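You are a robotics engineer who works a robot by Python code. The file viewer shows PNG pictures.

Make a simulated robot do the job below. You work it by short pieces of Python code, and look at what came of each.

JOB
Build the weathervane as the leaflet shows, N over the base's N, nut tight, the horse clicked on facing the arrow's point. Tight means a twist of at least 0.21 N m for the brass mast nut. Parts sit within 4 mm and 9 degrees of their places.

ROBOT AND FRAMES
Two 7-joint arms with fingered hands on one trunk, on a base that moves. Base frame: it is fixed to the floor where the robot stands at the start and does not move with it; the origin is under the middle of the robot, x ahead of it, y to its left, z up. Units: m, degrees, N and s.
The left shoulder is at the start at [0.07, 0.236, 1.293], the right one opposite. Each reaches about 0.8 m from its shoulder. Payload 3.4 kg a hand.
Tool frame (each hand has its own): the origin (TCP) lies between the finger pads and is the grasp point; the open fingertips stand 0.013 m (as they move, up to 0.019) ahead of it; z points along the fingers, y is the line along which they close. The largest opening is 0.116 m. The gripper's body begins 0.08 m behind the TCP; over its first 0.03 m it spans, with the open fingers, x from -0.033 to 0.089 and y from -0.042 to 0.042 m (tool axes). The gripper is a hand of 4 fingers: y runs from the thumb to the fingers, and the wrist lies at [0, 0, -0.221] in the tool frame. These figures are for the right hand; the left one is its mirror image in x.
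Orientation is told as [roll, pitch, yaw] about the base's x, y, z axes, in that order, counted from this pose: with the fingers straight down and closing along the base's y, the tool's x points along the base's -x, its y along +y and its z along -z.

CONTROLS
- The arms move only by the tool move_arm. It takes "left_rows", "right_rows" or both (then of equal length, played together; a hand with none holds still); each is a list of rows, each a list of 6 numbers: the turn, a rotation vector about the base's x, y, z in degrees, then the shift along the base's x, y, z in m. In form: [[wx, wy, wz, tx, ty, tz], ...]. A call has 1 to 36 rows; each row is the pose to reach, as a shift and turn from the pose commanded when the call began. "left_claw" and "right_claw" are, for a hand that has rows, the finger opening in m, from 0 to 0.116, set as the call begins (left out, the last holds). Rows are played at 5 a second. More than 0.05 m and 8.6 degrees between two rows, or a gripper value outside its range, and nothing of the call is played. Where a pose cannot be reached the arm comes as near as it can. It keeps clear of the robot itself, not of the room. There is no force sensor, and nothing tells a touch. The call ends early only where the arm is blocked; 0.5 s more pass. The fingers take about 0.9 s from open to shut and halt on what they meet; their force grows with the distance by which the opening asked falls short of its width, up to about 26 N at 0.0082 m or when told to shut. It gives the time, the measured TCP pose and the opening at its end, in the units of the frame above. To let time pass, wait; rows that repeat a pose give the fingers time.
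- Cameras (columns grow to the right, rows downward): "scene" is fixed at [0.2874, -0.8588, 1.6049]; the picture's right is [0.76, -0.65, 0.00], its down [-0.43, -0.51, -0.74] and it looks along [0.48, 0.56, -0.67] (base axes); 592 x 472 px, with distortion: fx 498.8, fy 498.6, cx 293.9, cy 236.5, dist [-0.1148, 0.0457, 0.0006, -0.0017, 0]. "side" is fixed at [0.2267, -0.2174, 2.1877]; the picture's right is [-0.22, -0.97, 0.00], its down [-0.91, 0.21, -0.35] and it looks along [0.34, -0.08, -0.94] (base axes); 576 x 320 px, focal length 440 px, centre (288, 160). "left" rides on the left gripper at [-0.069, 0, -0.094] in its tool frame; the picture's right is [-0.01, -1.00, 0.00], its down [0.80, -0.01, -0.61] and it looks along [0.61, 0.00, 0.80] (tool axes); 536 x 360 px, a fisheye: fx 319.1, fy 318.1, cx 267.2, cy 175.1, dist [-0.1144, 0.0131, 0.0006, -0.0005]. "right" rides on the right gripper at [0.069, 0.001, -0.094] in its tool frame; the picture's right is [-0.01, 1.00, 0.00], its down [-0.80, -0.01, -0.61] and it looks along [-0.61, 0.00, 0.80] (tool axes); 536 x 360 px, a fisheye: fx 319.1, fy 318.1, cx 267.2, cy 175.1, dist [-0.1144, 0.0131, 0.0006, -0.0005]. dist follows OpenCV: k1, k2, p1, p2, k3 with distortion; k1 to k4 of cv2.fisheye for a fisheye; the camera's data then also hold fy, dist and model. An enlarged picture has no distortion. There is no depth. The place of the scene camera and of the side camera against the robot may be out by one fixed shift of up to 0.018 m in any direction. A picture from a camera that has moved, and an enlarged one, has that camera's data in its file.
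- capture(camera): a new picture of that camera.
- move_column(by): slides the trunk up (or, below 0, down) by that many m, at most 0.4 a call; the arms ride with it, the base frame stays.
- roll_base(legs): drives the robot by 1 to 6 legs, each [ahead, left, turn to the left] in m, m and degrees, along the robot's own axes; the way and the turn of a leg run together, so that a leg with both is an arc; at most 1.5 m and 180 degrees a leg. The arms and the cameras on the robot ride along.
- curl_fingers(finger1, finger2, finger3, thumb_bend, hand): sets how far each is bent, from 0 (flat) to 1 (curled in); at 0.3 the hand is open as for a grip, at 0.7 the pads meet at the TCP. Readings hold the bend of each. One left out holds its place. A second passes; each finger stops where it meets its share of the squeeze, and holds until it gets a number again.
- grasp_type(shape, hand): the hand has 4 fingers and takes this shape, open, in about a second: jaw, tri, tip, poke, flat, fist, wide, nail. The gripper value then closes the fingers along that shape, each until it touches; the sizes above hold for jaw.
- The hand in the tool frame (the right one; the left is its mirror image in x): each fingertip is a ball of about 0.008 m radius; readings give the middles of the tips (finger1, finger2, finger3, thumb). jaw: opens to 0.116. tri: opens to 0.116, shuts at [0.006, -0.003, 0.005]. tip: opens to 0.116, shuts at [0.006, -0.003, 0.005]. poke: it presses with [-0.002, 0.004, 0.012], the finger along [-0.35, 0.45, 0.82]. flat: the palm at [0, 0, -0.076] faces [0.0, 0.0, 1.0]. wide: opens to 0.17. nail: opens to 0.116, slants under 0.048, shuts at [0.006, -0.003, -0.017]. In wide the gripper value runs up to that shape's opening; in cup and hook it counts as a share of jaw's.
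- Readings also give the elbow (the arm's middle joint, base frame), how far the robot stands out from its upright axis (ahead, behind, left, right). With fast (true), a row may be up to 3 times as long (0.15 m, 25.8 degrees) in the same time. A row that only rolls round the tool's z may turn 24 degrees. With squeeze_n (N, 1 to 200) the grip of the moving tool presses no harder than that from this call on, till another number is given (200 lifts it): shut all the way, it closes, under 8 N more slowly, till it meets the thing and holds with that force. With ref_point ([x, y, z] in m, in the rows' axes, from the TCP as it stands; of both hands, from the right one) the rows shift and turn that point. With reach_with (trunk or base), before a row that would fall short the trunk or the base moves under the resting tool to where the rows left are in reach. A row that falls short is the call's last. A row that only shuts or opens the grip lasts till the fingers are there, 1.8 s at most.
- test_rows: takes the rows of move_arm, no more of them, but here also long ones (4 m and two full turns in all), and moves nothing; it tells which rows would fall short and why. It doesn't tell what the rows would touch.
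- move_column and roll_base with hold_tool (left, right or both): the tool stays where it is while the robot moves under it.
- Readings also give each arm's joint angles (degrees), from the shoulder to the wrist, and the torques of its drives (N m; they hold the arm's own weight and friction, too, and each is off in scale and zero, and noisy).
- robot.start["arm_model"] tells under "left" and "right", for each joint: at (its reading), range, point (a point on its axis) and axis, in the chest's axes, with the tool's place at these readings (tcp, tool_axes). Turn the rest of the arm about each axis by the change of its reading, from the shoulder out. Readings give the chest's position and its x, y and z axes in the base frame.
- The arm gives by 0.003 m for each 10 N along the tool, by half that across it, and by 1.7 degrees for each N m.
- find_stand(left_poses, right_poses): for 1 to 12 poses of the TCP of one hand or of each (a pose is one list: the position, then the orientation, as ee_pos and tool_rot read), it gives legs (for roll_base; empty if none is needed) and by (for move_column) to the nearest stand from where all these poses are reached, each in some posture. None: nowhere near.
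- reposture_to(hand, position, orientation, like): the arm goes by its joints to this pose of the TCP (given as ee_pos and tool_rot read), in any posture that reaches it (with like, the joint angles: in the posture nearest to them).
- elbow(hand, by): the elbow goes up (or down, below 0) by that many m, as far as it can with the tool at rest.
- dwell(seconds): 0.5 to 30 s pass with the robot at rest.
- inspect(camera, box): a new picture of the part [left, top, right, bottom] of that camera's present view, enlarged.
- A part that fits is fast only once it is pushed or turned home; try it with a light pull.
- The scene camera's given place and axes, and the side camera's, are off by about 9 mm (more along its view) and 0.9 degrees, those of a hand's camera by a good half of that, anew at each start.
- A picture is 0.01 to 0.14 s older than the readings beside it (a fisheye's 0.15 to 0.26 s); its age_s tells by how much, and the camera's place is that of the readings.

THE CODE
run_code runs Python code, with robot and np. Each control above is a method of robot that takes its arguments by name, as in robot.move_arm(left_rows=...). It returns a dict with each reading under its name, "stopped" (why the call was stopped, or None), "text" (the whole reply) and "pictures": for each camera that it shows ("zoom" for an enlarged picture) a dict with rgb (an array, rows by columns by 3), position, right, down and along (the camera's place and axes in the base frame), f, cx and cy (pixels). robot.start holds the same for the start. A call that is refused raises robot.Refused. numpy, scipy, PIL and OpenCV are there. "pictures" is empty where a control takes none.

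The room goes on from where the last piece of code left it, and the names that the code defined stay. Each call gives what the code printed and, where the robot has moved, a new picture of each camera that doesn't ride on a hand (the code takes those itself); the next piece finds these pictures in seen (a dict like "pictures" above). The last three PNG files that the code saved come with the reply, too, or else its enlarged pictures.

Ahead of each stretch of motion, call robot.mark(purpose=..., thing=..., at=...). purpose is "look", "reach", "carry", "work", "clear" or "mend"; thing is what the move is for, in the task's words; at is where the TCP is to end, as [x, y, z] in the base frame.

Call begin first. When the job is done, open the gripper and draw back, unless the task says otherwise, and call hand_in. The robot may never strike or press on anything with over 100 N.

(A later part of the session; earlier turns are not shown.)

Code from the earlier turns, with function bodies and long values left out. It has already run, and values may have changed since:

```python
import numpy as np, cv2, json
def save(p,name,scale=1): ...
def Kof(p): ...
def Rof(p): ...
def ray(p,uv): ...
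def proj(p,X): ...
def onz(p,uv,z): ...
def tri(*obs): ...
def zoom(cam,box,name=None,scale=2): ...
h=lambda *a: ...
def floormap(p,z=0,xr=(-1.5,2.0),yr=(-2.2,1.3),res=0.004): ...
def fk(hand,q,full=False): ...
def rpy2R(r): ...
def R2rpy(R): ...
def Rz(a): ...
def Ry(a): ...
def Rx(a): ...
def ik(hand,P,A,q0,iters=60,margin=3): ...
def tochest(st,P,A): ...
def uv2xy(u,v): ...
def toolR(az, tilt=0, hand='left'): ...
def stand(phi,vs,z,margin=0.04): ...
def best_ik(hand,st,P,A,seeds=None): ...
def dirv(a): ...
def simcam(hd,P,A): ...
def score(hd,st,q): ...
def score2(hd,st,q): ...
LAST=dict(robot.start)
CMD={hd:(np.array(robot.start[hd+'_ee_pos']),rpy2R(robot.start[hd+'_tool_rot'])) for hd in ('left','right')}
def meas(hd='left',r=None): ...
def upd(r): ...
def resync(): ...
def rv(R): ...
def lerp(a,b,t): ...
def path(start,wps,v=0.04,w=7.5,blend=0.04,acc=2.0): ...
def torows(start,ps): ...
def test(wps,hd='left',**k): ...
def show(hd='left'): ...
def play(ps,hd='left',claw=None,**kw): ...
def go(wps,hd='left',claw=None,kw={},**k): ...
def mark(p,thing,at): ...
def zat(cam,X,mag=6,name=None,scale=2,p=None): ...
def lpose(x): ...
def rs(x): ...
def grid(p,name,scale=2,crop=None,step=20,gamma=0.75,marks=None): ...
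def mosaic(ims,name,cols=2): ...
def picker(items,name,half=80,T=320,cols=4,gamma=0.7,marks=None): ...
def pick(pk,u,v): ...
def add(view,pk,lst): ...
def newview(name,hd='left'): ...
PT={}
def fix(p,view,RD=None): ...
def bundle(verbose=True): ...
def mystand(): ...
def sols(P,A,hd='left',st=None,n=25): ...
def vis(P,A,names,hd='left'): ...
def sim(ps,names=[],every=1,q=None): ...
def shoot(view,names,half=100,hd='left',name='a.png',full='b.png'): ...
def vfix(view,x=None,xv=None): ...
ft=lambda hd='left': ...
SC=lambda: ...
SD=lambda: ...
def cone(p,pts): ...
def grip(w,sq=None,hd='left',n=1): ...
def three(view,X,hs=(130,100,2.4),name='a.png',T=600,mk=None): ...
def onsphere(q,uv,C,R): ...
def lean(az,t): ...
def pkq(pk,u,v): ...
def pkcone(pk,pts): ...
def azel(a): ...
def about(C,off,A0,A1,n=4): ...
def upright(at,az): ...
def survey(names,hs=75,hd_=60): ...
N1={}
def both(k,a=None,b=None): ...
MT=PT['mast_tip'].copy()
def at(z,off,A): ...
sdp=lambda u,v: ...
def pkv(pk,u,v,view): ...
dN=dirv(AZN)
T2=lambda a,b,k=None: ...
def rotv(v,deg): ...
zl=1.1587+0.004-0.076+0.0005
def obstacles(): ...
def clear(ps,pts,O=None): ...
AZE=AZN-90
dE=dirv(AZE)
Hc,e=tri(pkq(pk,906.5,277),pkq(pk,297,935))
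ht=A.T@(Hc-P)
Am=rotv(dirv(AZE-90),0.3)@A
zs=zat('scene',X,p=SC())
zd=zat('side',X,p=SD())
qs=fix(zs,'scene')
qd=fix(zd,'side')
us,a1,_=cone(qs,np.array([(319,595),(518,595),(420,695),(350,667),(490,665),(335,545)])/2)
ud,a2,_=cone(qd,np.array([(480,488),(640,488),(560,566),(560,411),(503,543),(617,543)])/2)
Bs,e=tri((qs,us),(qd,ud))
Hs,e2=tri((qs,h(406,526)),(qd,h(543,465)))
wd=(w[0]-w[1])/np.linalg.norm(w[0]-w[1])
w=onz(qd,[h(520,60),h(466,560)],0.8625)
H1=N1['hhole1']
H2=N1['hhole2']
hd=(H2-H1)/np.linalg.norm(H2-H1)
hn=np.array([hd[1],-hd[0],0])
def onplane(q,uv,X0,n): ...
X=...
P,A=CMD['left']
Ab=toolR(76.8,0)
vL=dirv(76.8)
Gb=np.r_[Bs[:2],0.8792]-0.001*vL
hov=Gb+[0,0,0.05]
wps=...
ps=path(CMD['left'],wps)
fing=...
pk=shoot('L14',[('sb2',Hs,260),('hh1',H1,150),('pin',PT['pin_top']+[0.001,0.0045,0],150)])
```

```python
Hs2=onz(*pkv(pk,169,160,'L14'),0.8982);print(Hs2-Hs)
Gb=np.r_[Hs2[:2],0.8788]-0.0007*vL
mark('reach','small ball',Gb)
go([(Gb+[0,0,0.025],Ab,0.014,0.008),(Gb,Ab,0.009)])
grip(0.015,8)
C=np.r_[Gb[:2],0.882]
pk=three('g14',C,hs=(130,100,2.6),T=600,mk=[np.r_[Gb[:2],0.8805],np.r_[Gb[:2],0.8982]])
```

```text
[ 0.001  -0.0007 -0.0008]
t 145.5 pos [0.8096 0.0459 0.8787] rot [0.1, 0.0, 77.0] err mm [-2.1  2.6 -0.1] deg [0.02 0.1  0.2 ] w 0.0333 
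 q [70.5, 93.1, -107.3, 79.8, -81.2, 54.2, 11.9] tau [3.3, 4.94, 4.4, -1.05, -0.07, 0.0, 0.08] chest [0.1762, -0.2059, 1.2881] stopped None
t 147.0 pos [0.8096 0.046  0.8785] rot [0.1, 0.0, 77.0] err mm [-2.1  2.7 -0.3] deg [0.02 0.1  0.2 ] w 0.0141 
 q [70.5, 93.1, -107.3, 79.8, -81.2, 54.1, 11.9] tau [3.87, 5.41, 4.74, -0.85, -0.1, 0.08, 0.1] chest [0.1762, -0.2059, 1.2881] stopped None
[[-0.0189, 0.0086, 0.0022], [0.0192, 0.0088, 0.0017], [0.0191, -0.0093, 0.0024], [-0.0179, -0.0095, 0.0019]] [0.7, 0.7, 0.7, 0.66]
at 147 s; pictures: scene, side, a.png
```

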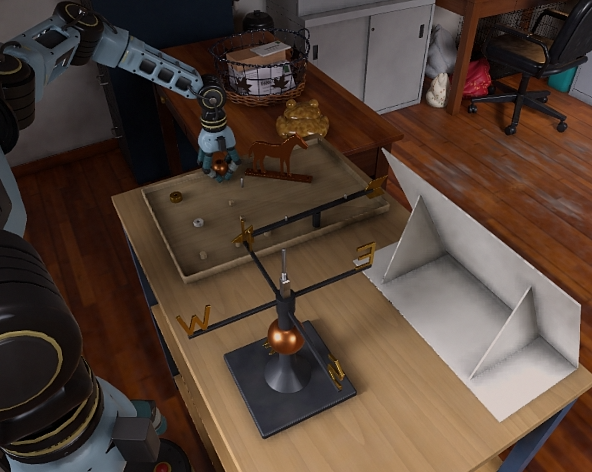

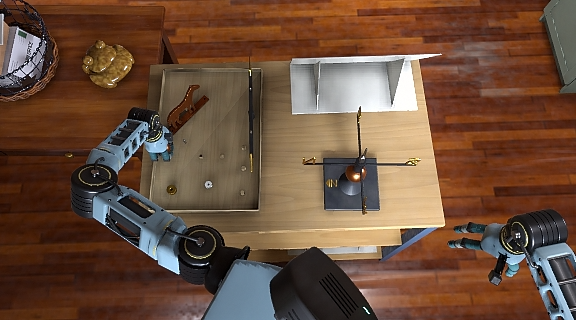

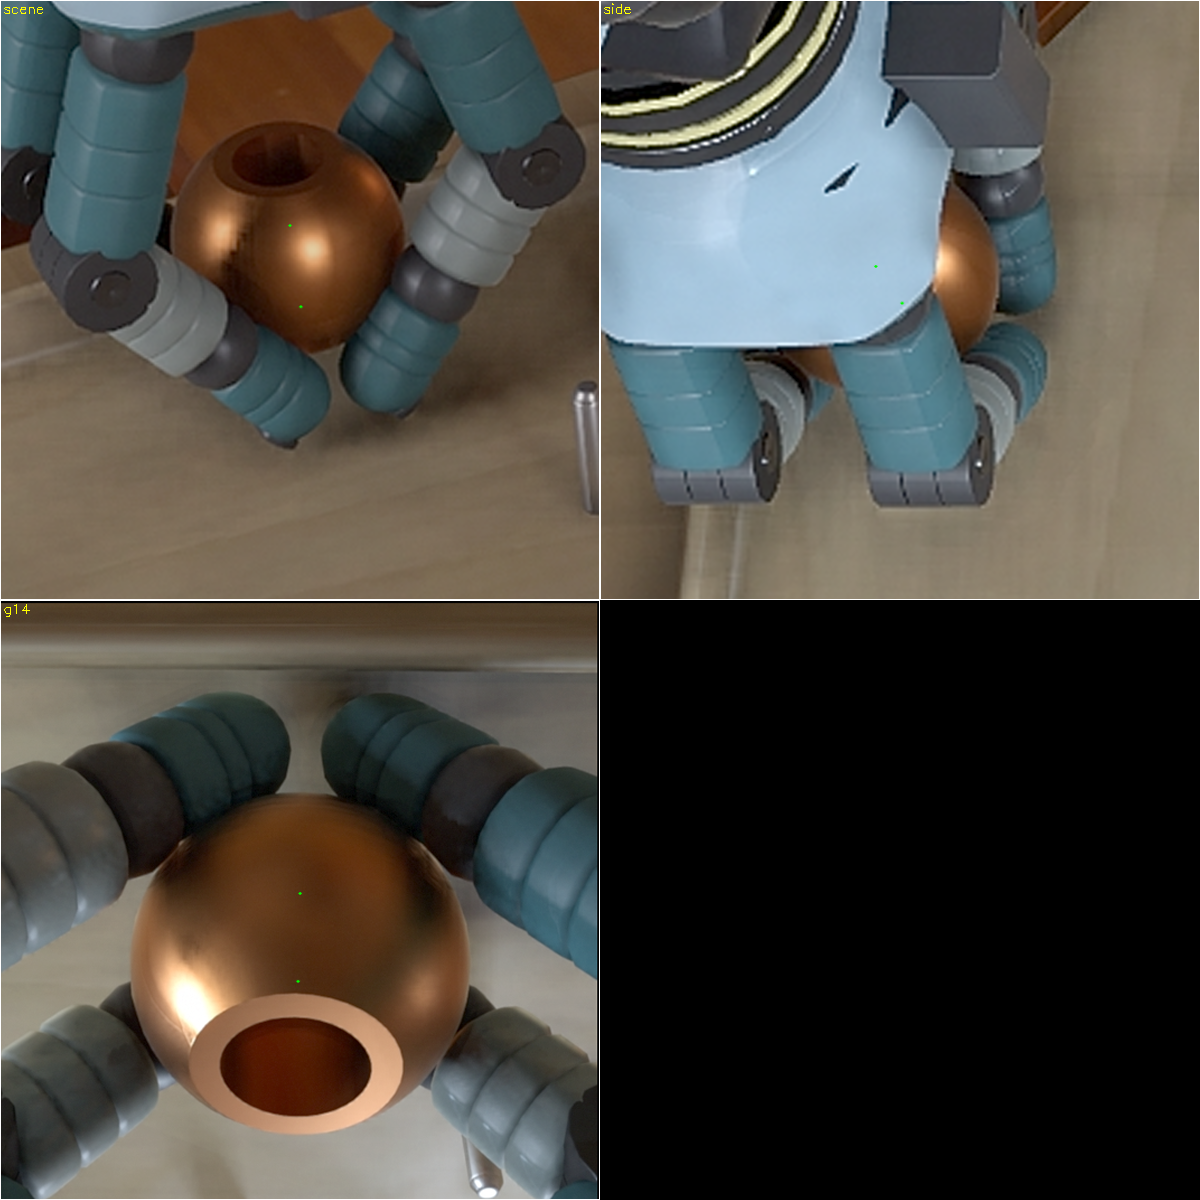

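```python
P,A=CMD['left']
mark('carry','small ball',np.r_[MT[:2],1.18])
go([(P+[-0.003,0,0.04],A)],v=0.015);print(LAST['left_fingertips'],LAST['left_bend'])
P,A=CMD['left'];C=P+[0,0,0.012]
pk=three('g15',C,hs=(130,100,2.6),T=600,mk=[C,C+[0,0,0.0177]])
```

```text
t 148.7 pos [0.8057 0.0464 0.9185] rot [0.1, 0.0, 77.0] err mm [-3.   3.1 -0.3] deg [0.02 0.1  0.2 ] w 0.0157 
 q [72.5, 98.4, -102.0, 85.5, -84.6, 61.0, 13.6] tau [3.33, 5.34, 5.38, -0.89, -0.06, 0.1, 0.09] chest [0.1762, -0.2058, 1.2881] stopped None
[[-0.0191, 0.014, 0.0043], [0.019, 0.0146, 0.0036], [0.0188, -0.0137, 0.0036], [-0.0176, -0.0153, 0.0043]] [0.66, 0.66, 0.66, 0.65]
at 149 s; pictures: scene, side, a.png
```

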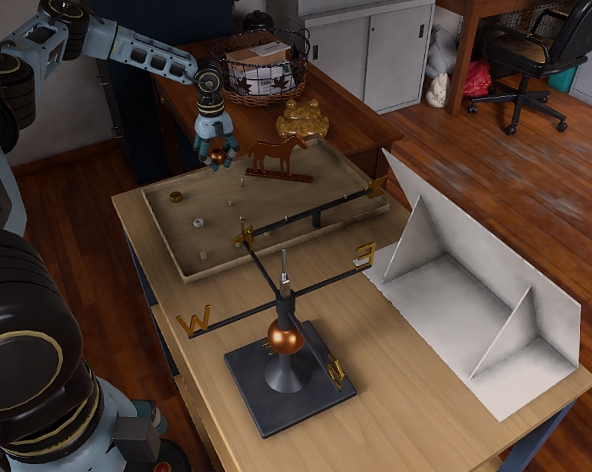

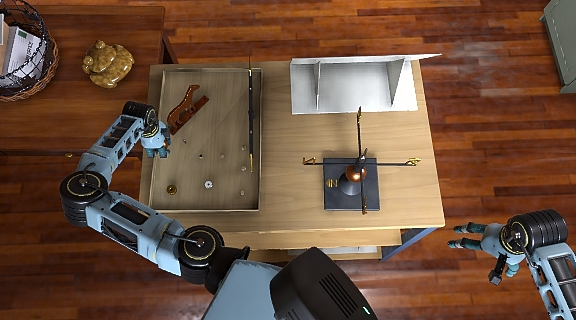

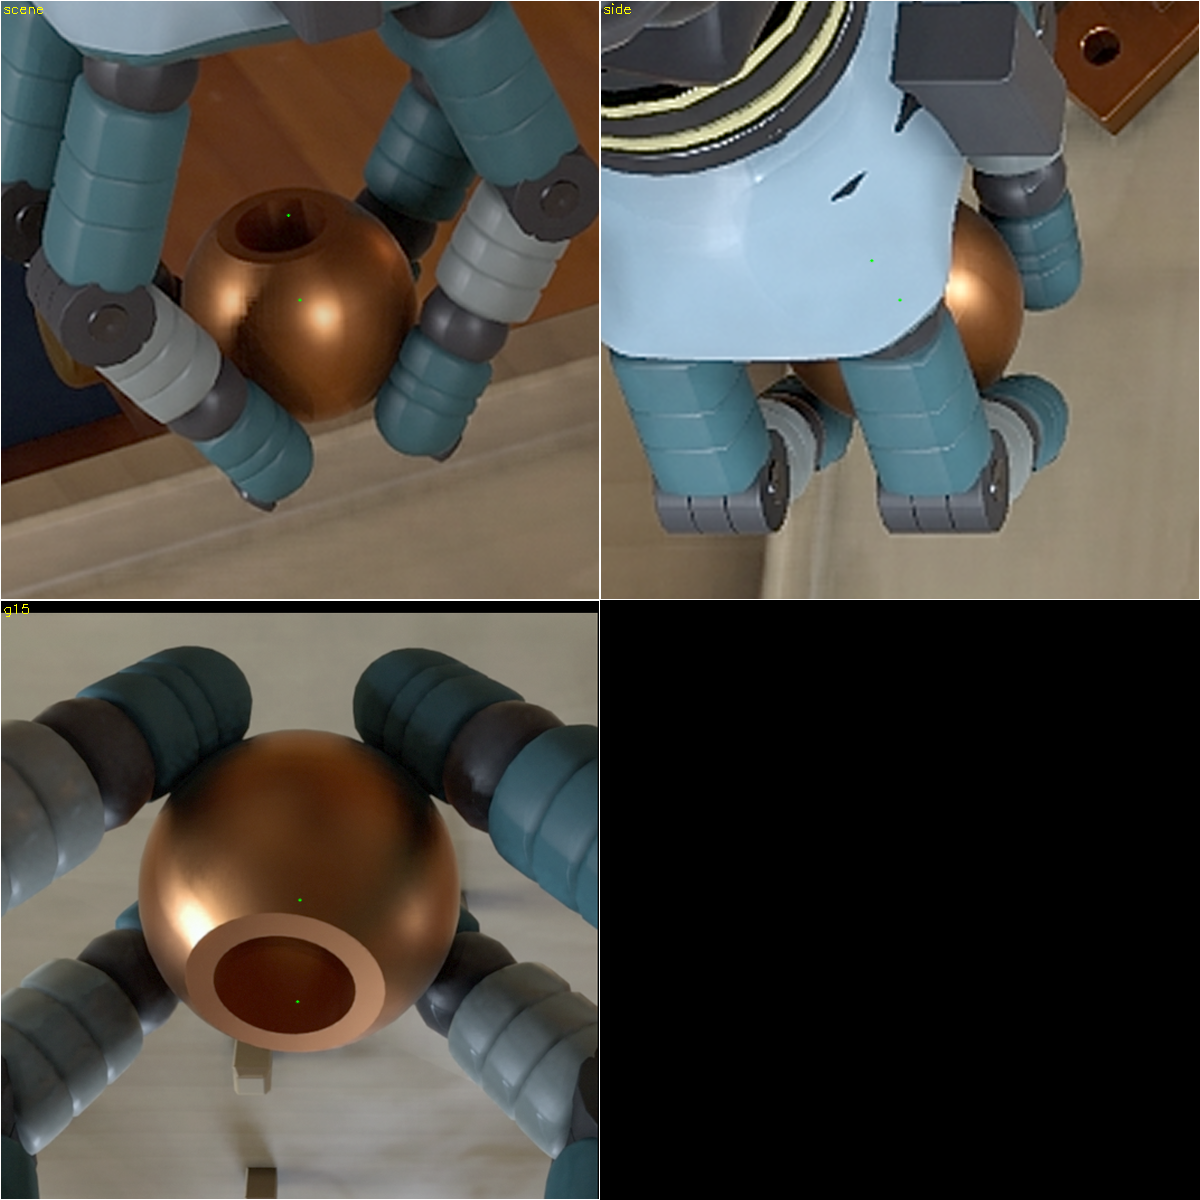

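```python
o1,an1,e1=pkcone(pk,[(182,300),(417,305),(335,419),(215,222),(375,213),(400,365)])
o2,an2,e2=pkcone(pk,[(139,885),(461,885),(300,729),(190,772),(410,772),(170,980),(430,980)])
B,e=tri(o1,o2);Ha,e4=tri(pkq(pk,279,226),pkq(pk,285,985));P,A=CMD['left']
bt=A.T@(B-P);at_=A.T@(Ha-B)/np.linalg.norm(Ha-B);print(bt,e,e4,azel(Ha-B),np.linalg.norm(Ha-B))
Am=upright(at_,76.8);Ct=MT+[0,0,0.0177+0.014];top=Ct-Am@bt
wps=[(P+[-0.02,-0.02,0.11],A,0.035,0.06),(np.array([0.66,-0.30,1.19]),Am,0.042,0.12),(top+[0.012,0.03,0.012],Am,0.035,0.025),(top,Am,0.015)]
ps=test(wps,acc=3);clear(ps[:-3],fing)
mark('carry','small ball',top)
play(ps);print(LAST['left_fingertips'])
pk=three('L15',Ct-[0,0,0.005],hs=(170,110,2.4),mk=[MT,Ct,Ct+[0,0,0.0177]])
```

```text
[-0.0009 -0.0001 -0.0104] [7.072096537938964e-05, 7.072096537965137e-05] [0.00016452846271850223, 0.00016452846271851592] (177.0, 84.0) 0.017351166039852765
23 rows: every row is in reach
left fingertips at the last pose, as now bent (base frame): [[0.561, -0.481, 1.177], [0.551, -0.518, 1.178], [0.579, -0.524, 1.175], [0.589, -0.489, 1.174]]
{'leaflet': (np.float64(0.208), 12), 'mast': (np.float64(0.037), 19), 'horse': (np.float64(0.025), 0), 'NS': (np.float64(0.094), 14)}
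t 154.6 pos [ 0.57   -0.5032  1.1808] rot [5.8, 0.9, 76.8] err mm [-3.6  2.4  0.6] deg [ 0.13 -0.15 -0.05] w 0.0136 
 q [97.9, 18.0, -80.9, 76.8, -79.3, 102.1, 89.3] tau [12.9, 1.83, 5.9, 0.03, 0.05, 0.12, 0.11] chest [0.176, -0.2101, 1.2898] stopped None
[[-0.0191, 0.014, 0.0043], [0.0191, 0.0152, 0.0049], [0.0184, -0.0149, 0.0039], [-0.0177, -0.0154, 0.005]]
at 155 s; pictures: scene, side, a.png
```

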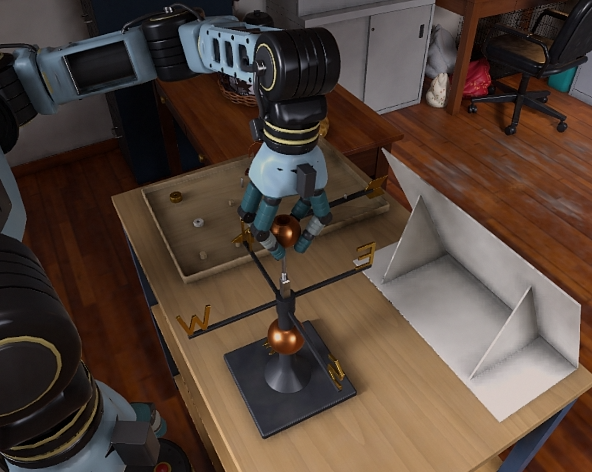

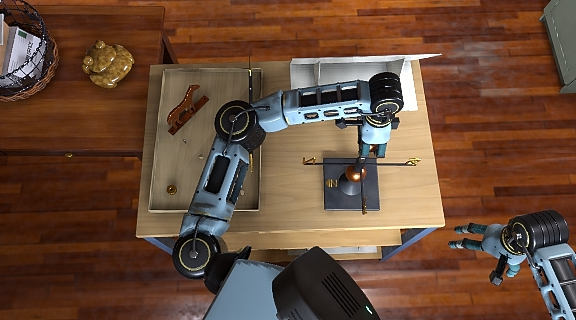

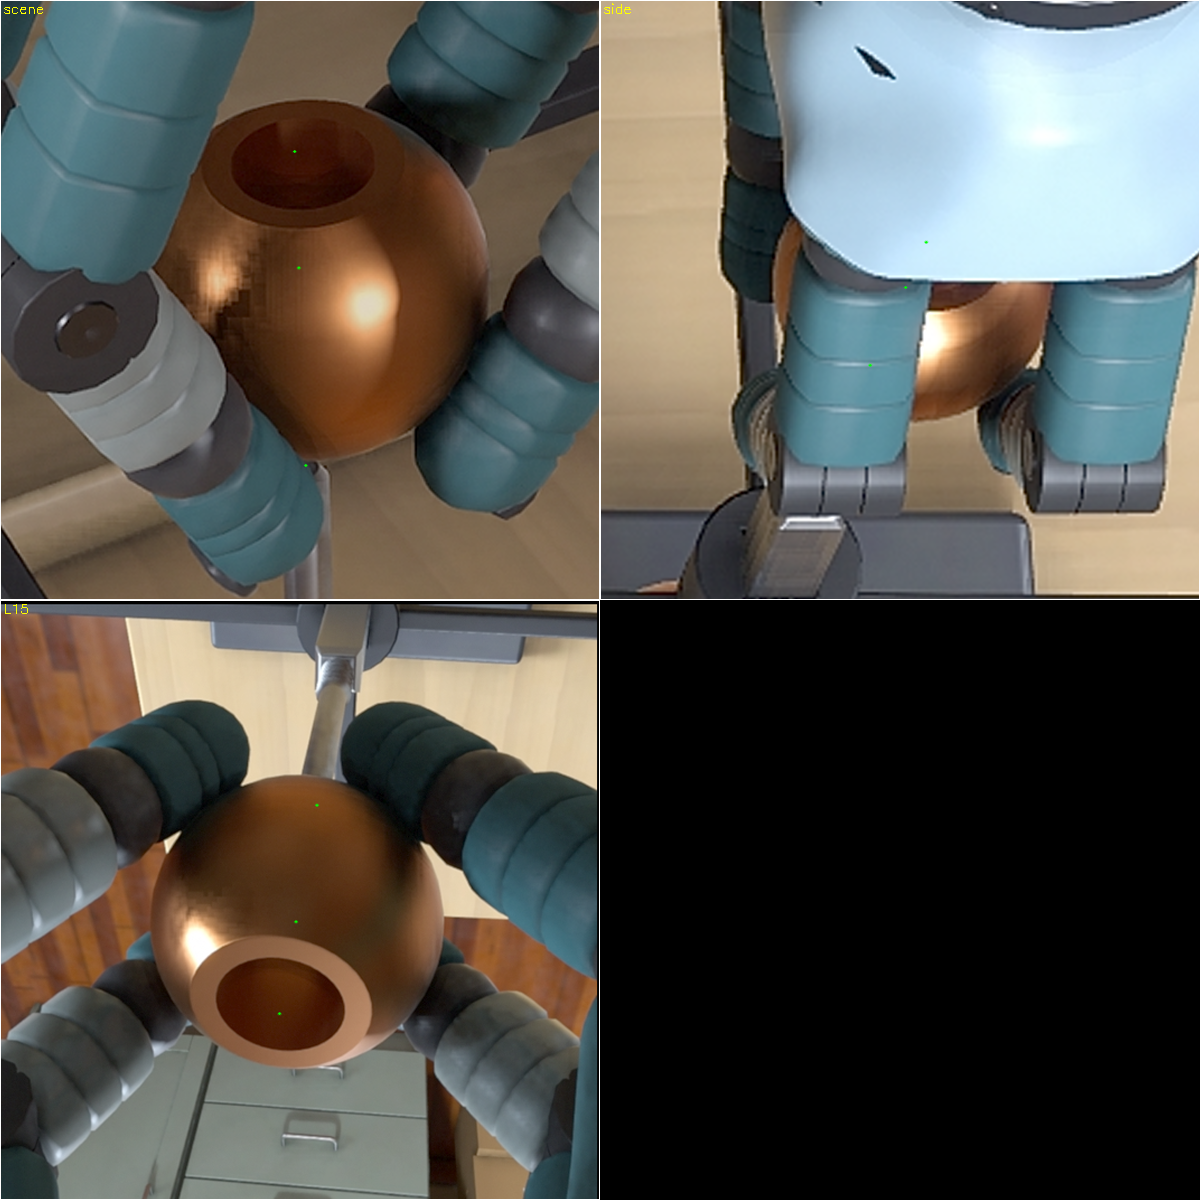

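```python
o1,an1,e1=pkcone(pk,[(488,280),(440,160),(350,457),(410,432),(172,225),(470,355)])
o2,an2,e2=pkcone(pk,[(151,920),(443,920),(297,775),(190,822),(405,822),(178,1003),(415,1008)])
B,e=tri(o1,o2);Ha,e4=tri(pkq(pk,302,163),pkq(pk,280,1004));P,A=CMD['left']
bt=A.T@(B-P);at_=A.T@(Ha-B)/np.linalg.norm(Ha-B);print(B-MT,bt,e,e4,azel(Ha-B),np.linalg.norm(Ha-B))
Am=upright(at_,76.8);zb=1.1587+0.0045-0.076-bt[2];print(zb)
mark('carry','small ball',at(zb,bt,Am))
go([(at(1.175,bt,Am),Am,0.008,0),(at(1.127,bt,Am),Am,0.016,0),(at(zb,bt,Am),Am,0.006)]);print(LAST['left_fingertips'])
C=np.r_[MT[:2],zb]
pk=three('tmp',C+[0,0,0.01],hs=(170,110,2.0),T=500,mk=[MT,C,C+[0,0,0.0177]])
```

```text
[ 0.0005 -0.0022  0.0294] [ 0.001  -0.0014 -0.0081] [0.0011096676853998941, 0.0011096676853996604] [0.00045893331459450715, 0.00045893331459451035] (101.8, 84.2) 0.018376083465252904
1.0953282605190302
t 157.4 pos [ 0.5699 -0.5003  1.0875] rot [8.3, -4.3, 76.5] err mm [-3.1  2.3 -0.1] deg [ 0.08 -0.09  0.  ] w 0.0109 
 q [89.9, 16.1, -86.7, 74.5, -83.0, 97.7, 87.2] tau [12.73, 1.54, 5.64, 0.61, 0.01, 0.09, 0.13] chest [0.176, -0.2103, 1.2898] stopped None
[[-0.0194, 0.014, 0.0058], [0.0191, 0.0152, 0.0049], [0.0184, -0.0141, 0.0034], [-0.0173, -0.0131, 0.0055]]
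at 157 s; pictures: scene, side, a.png
```

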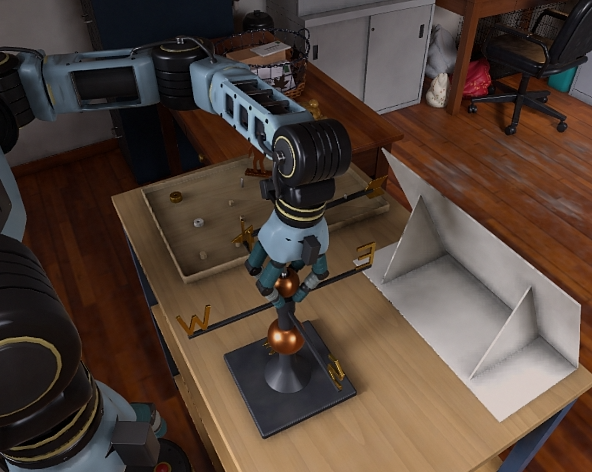

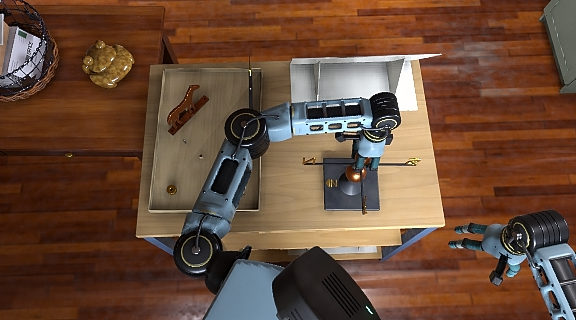

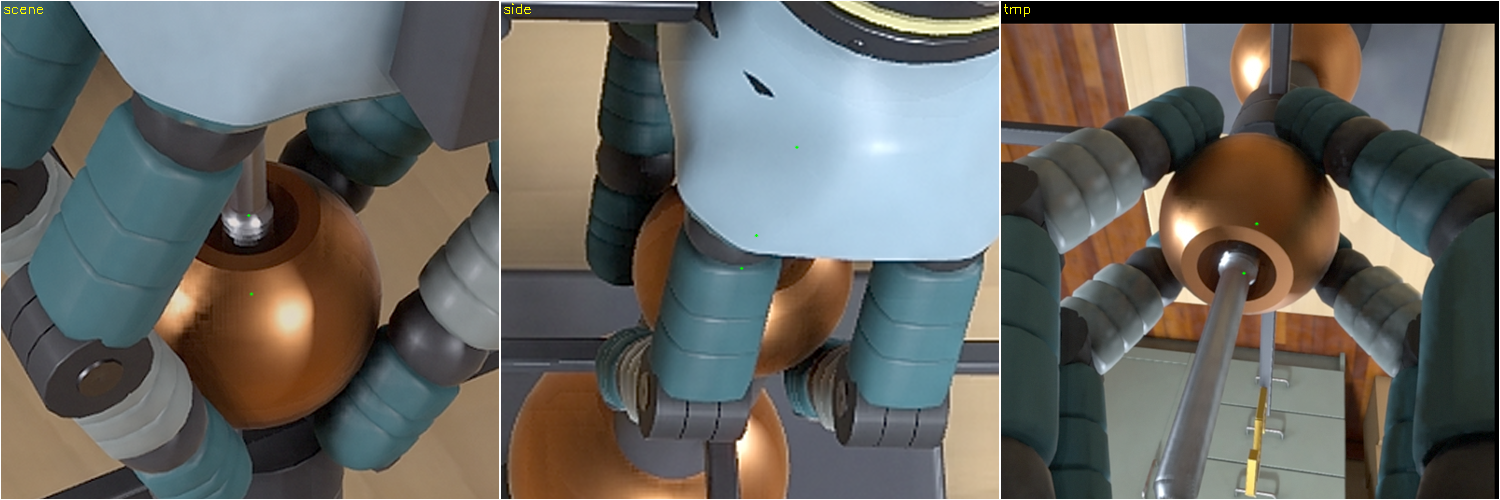

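```python
P,A=CMD['left']
mark('clear','small ball',P+0.05*dN+[0,0,0.06])
grip(0.042,200)
pk=three('tmp',np.r_[MT[:2],1.095],hs=(170,110,2.0),T=400,mk=[np.r_[MT[:2],1.086],np.r_[MT[:2],1.1035]],name='c.png')
Nn=PT['nut2'];An=toolR(148,0);Gn=np.r_[Nn[:2],0.8785];hov=Gn+[0,0,0.045]
wps=[(P+0.055*dN+[0,0,0.06],A,0.025,0.025),(np.array([0.68,-0.18,1.10]),toolR(115,0),0.045,0.12),(hov+[0,-0.006,0.05],An,0.045,0.04),(hov,An,0.025)]
ps=test(wps+[(Gn,An)]);ps=path(CMD['left'],wps);clear(ps,fing);sim(ps,every=5)
```

```text
t 158.5 pos [ 0.57   -0.5002  1.0877] rot [8.3, -4.3, 76.5] err mm [-3.   2.4  0.1] deg [ 0.08 -0.09  0.  ] w 0.0413 
 q [89.9, 16.1, -86.7, 74.5, -83.0, 97.7, 87.2] tau [12.99, 0.83, 5.72, 0.13, 0.05, 0.17, 0.12] chest [0.1759, -0.2102, 1.2898] stopped None
[[-0.0192, 0.0291, 0.0049], [0.0193, 0.0289, 0.0055], [0.019, -0.0289, 0.0052], [-0.0181, -0.0299, 0.0055]] [0.56, 0.55, 0.55, 0.56]
20 rows: every row is in reach
left fingertips at the last pose, as now bent (base frame): [[0.646, 0.032, 0.874], [0.678, 0.012, 0.873], [0.709, 0.061, 0.874], [0.678, 0.081, 0.874]]
{'leaflet': (np.float64(0.216), 7), 'mast': (np.float64(0.022), 1), 'horse': (np.float64(0.149), 14), 'NS': (np.float64(0.032), 6)}
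0 [ 0.5739 -0.4985  1.0922] [ 93.  15. -91.  72. -79.  96.  85.] 0.0 
5 [ 0.6137 -0.3687  1.1334] [ 108.   45. -102.  102.  -71.   92.   96.] 0.0 
10 [ 0.6736 -0.1614  1.0818] [ 99.  93. -96. 127. -88.  93. 103.] 0.0 
15 [0.6803 0.0282 0.9741] [ 69. 122. -96. 122. -93.  64.  98.] 0.0 
18 [0.6803 0.0437 0.9235] [ 56. 117. -97. 116. -93.  50.  99.] 0.0
at 159 s; pictures: scene, side, c.png
```

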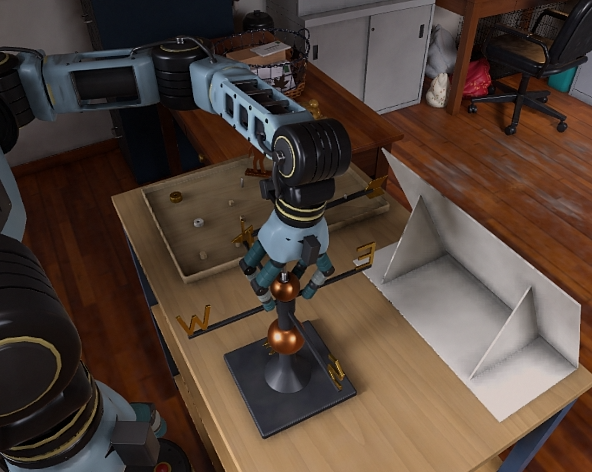

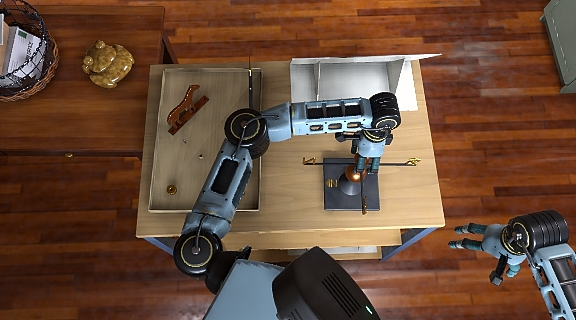

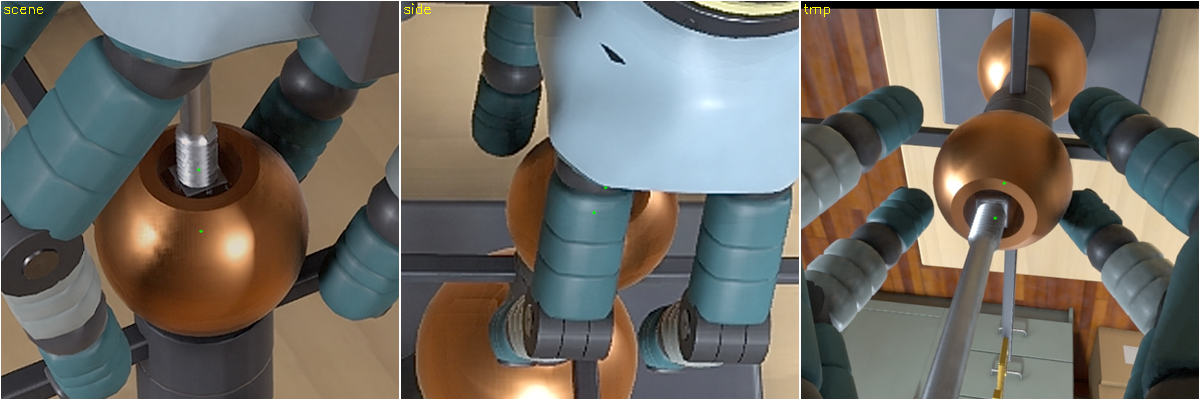

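```python
wps[0]=(P+0.045*dN+[0,0,0.07],A,0.025,0.025)
ps=path(CMD['left'],wps);clear(ps,fing)
mark('reach','brass mast nut',Gn)
play(ps,claw=0.036)
pk=shoot('L16',[('nut2',Nn,260),('washer2',PT['washer2'],150)])
z=zat('scene',np.r_[MT[:2],1.115],p=SC());grid(z,'c.png',2.5,crop=(170,60,420,440));zth=z
```

```text
{'leaflet': (np.float64(0.215), 7), 'mast': (np.float64(0.023), 1), 'horse': (np.float64(0.148), 15), 'NS': (np.float64(0.039), 7)}
t 163.8 pos [0.6774 0.0458 0.9228] rot [0.0, -0.1, 147.9] err mm [-2.9  2.1 -0.7] deg [ 0.05  0.08 -0.1 ] w 0.0356 
 q [80.9, 121.6, -112.2, 117.9, -100.6, 61.4, 97.2] tau [-1.08, 2.25, 5.07, 0.96, -0.13, 0.14, 0.16] chest [0.1759, -0.2062, 1.2864] stopped None
at 164 s; pictures: scene, side, b.png, a.png, c.png
```

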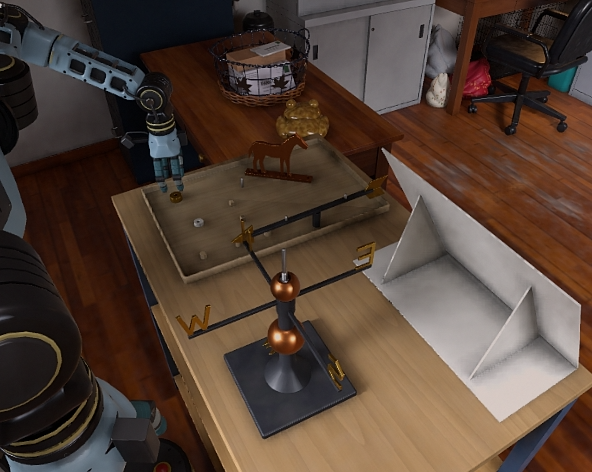

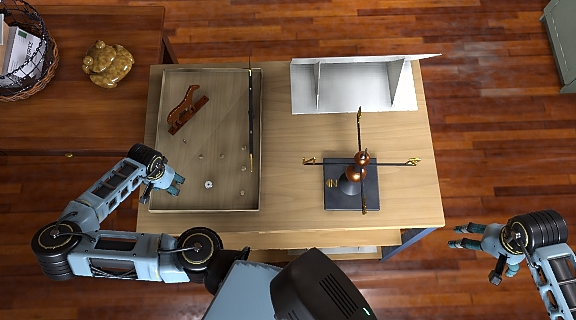

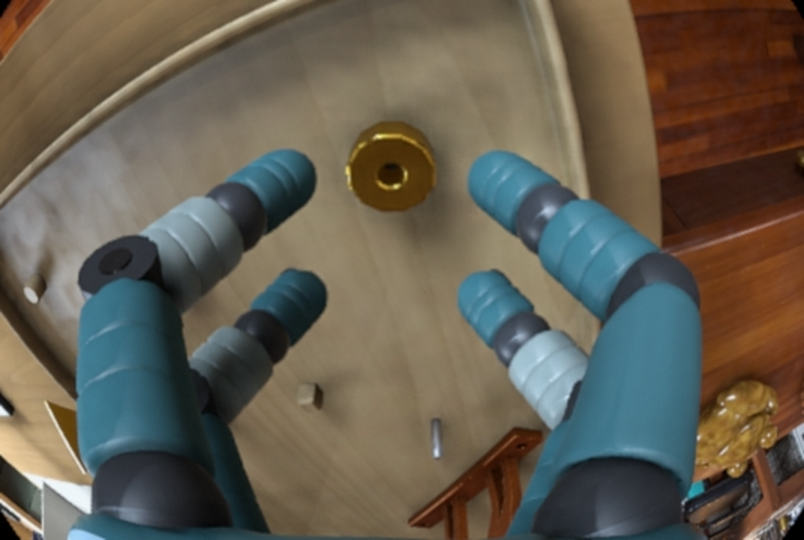

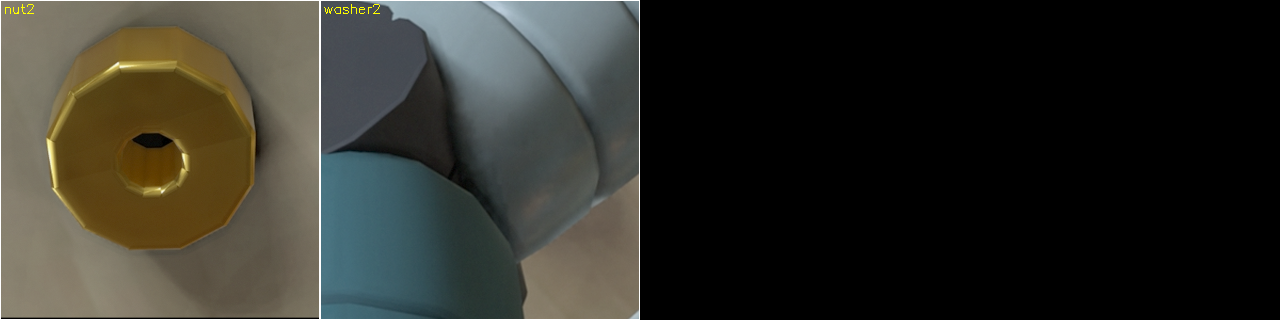

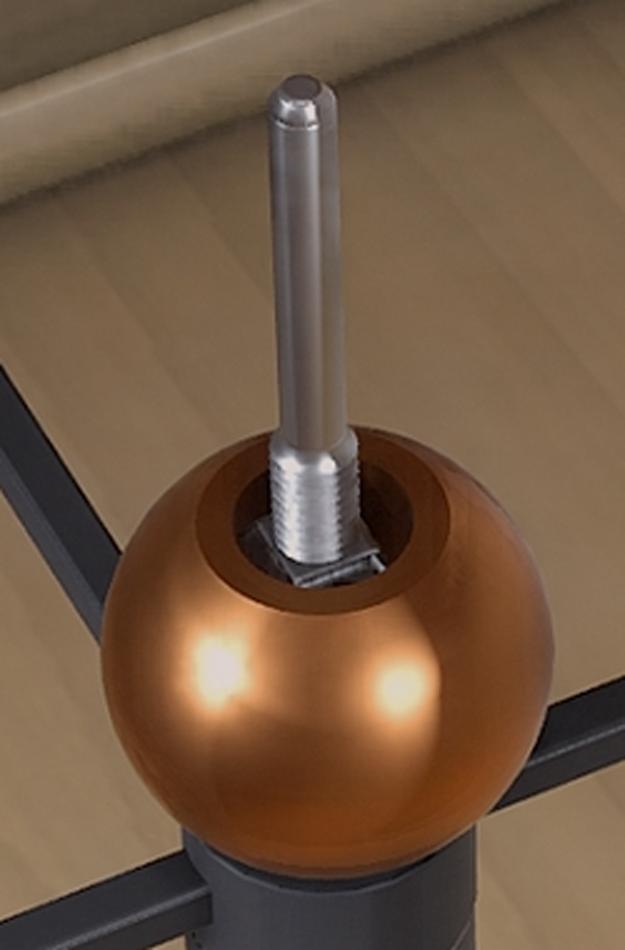

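```python
c=[onz(*pkv(pk,*x,'L16'),0.8760) for x in[(47,141),(53,189),(255,135),(254,183),(152,163),(116,163),(189,162),(120,64),(184,63),(132,250),(181,249)]]
print('flats',np.linalg.norm((c[0]+c[1]-c[2]-c[3])/2),np.linalg.norm((c[7]+c[8]-c[9]-c[10])/2),'hole',np.linalg.norm(c[5]-c[6]),c[4]-Nn,azel(c[0]+c[1]-c[2]-c[3]),azel(c[7]+c[8]-c[9]-c[10]))
Nn2=c[4]
q=fix(zth,'scene');cn=np.array(q['position'])-np.r_[MT[:2],0];cn[2]=0;cn/=np.linalg.norm(cn)
for lab,uv in[('tip',(301,86)),('thread top',(313,434)),('thread full',(315,446)),('ball top',(323,517))]:
    X=onplane(q,np.array([170+uv[0]/2.5,60+uv[1]/2.5]),MT,cn);print(lab,X)
```

```text
flats 0.028806650076487028 0.028681240068488073 hole 0.01028017082448616 [-0.0002 -0.0012 -0.0001] (240.4, 0.0) (149.2, 0.0)
tip [ 0.575  -0.5047  1.1587]
thread top [ 0.5749 -0.5047  1.1156]
thread full [ 0.5751 -0.5048  1.114 ]
ball top [ 0.5754 -0.5051  1.1047]
at 164 s; pictures: none, as the robot has not moved
```

```python
An=toolR(149.7,0);Gn=np.r_[Nn2[:2],0.8778]
mark('reach','brass mast nut',Gn)
go([(Gn+[0,0,0.022],An,0.014,0.008),(Gn,An,0.009)],claw=0.024)
play([(Gn,An)]*3,claw=0.0);print(LAST['left_fingertips'],LAST['left_bend'])
mark('carry','brass mast nut',Gn+[0,0,0.012])
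go([(Gn+[0,0,0.012],An)],v=0.006);print(LAST['left_fingertips'],LAST['left_bend'])
P,A=CMD['left'];nt=P+[0,0,-0.0025]
pk=three('g16',nt,hs=(130,100,3),T=600,mk=[nt])
```

```text
t 165.6 pos [0.6771 0.0439 0.8792] rot [0.0, -0.1, 149.5] err mm [-3.   1.4  1.4] deg [ 0.05  0.09 -0.2 ] w 0.0246 
 q [81.7, 115.7, -120.9, 112.7, -103.0, 53.5, 101.0] tau [-0.66, 2.1, 3.89, 1.13, -0.05, -0.02, 0.16] chest [0.1759, -0.2063, 1.2864] stopped None
t 166.9 pos [0.6766 0.0448 0.877 ] rot [0.0, -0.2, 149.5] err mm [-3.5  2.3 -0.8] deg [ 0.1   0.17 -0.2 ] w 0.0032 
 q [81.7, 115.5, -121.0, 112.5, -103.0, 53.4, 101.0] tau [-0.12, 2.26, 4.44, 0.44, -0.19, 0.04, 0.12] chest [0.1758, -0.2065, 1.2862] stopped None
[[-0.0194, 0.0046, 0.003], [0.0193, 0.0047, 0.0023], [0.0193, -0.0062, 0.0024], [-0.0192, -0.0045, 0.0031]] [0.72, 0.72, 0.71, 0.74]
t 168.3 pos [0.6769 0.0451 0.8885] rot [0.0, -0.1, 149.5] err mm [-3.2  2.6 -1.3] deg [ 0.05  0.09 -0.2 ] w 0.0022 
 q [81.2, 117.2, -118.6, 114.1, -102.5, 55.4, 100.5] tau [-0.54, 3.26, 5.07, 1.02, 0.02, 0.17, 0.07] chest [0.176, -0.2061, 1.2863] stopped None
[[-0.0194, 0.0046, 0.003], [0.0192, 0.0007, 0.0003], [0.0191, -0.0043, 0.0032], [-0.0206, -0.0013, -0.0001]] [0.72, 0.74, 0.72, 0.78]
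at 168 s; pictures: scene, side, a.png
```

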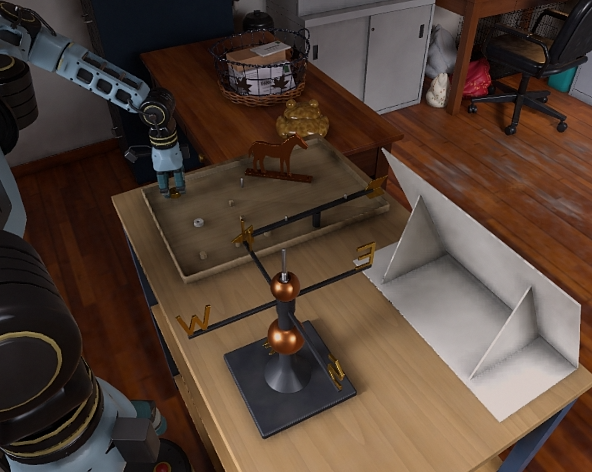

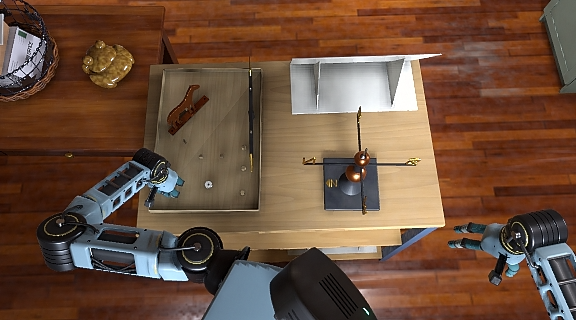

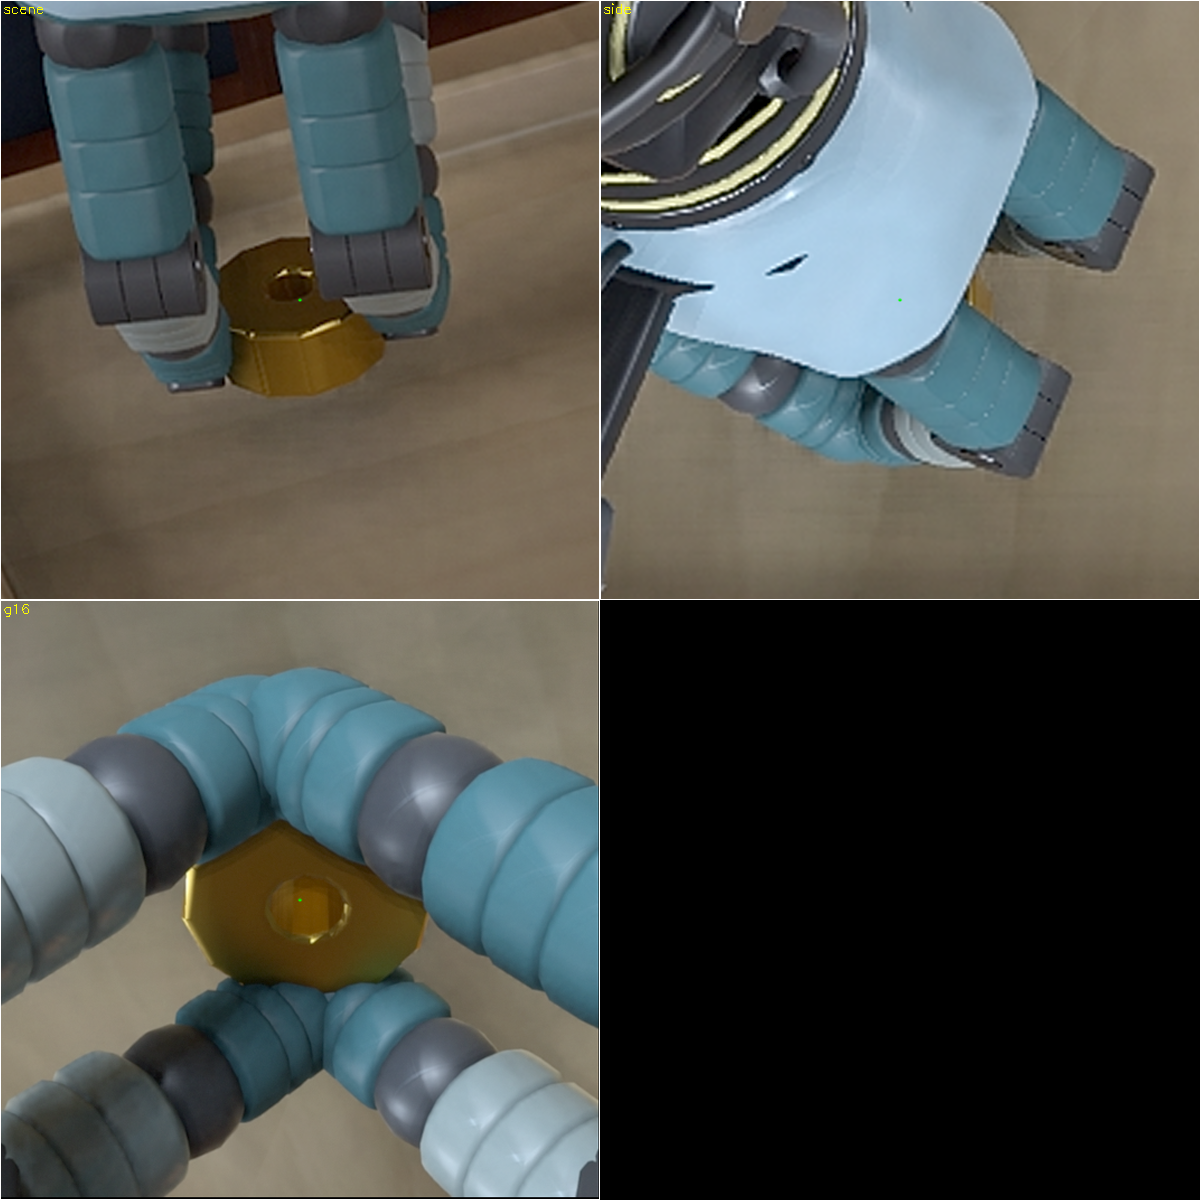

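```python
mark('mend','brass mast nut',Gn+[0,0,0.002])
go([(Gn+[0,0,0.0025],An)],v=0.006)
grip(0.046)
P,A=CMD['left'];nt=np.r_[Gn[:2],0.8762]
pk=three('g17',nt,hs=(130,100,3),T=600,mk=[nt])
```

```text
t 169.4 pos [0.6786 0.0444 0.8803] rot [0.1, -0.2, 149.5] err mm [-1.5  1.9  0. ] deg [ 0.01  0.22 -0.2 ] w 0.0022 
 q [81.0, 115.8, -120.1, 112.9, -102.7, 53.6, 100.9] tau [-0.23, 2.42, 4.42, 0.48, -0.05, 0.03, 0.16] chest [0.1761, -0.2061, 1.2863] stopped None
t 170.7 pos [0.6787 0.0443 0.8804] rot [0.0, -0.1, 149.5] err mm [-1.4  1.8  0.1] deg [ 0.05  0.09 -0.2 ] w 0.0474 
 q [81.0, 115.8, -120.1, 112.9, -102.7, 53.6, 100.9] tau [-0.15, 2.79, 4.53, 0.79, -0.07, 0.1, 0.11] chest [0.1759, -0.2062, 1.2863] stopped None
[[-0.0191, 0.0316, 0.0053], [0.0183, 0.0327, 0.0051], [0.0181, -0.0316, 0.0063], [-0.019, -0.0312, 0.0052]] [0.54, 0.54, 0.54, 0.54]
at 171 s; pictures: scene, side, a.png
```

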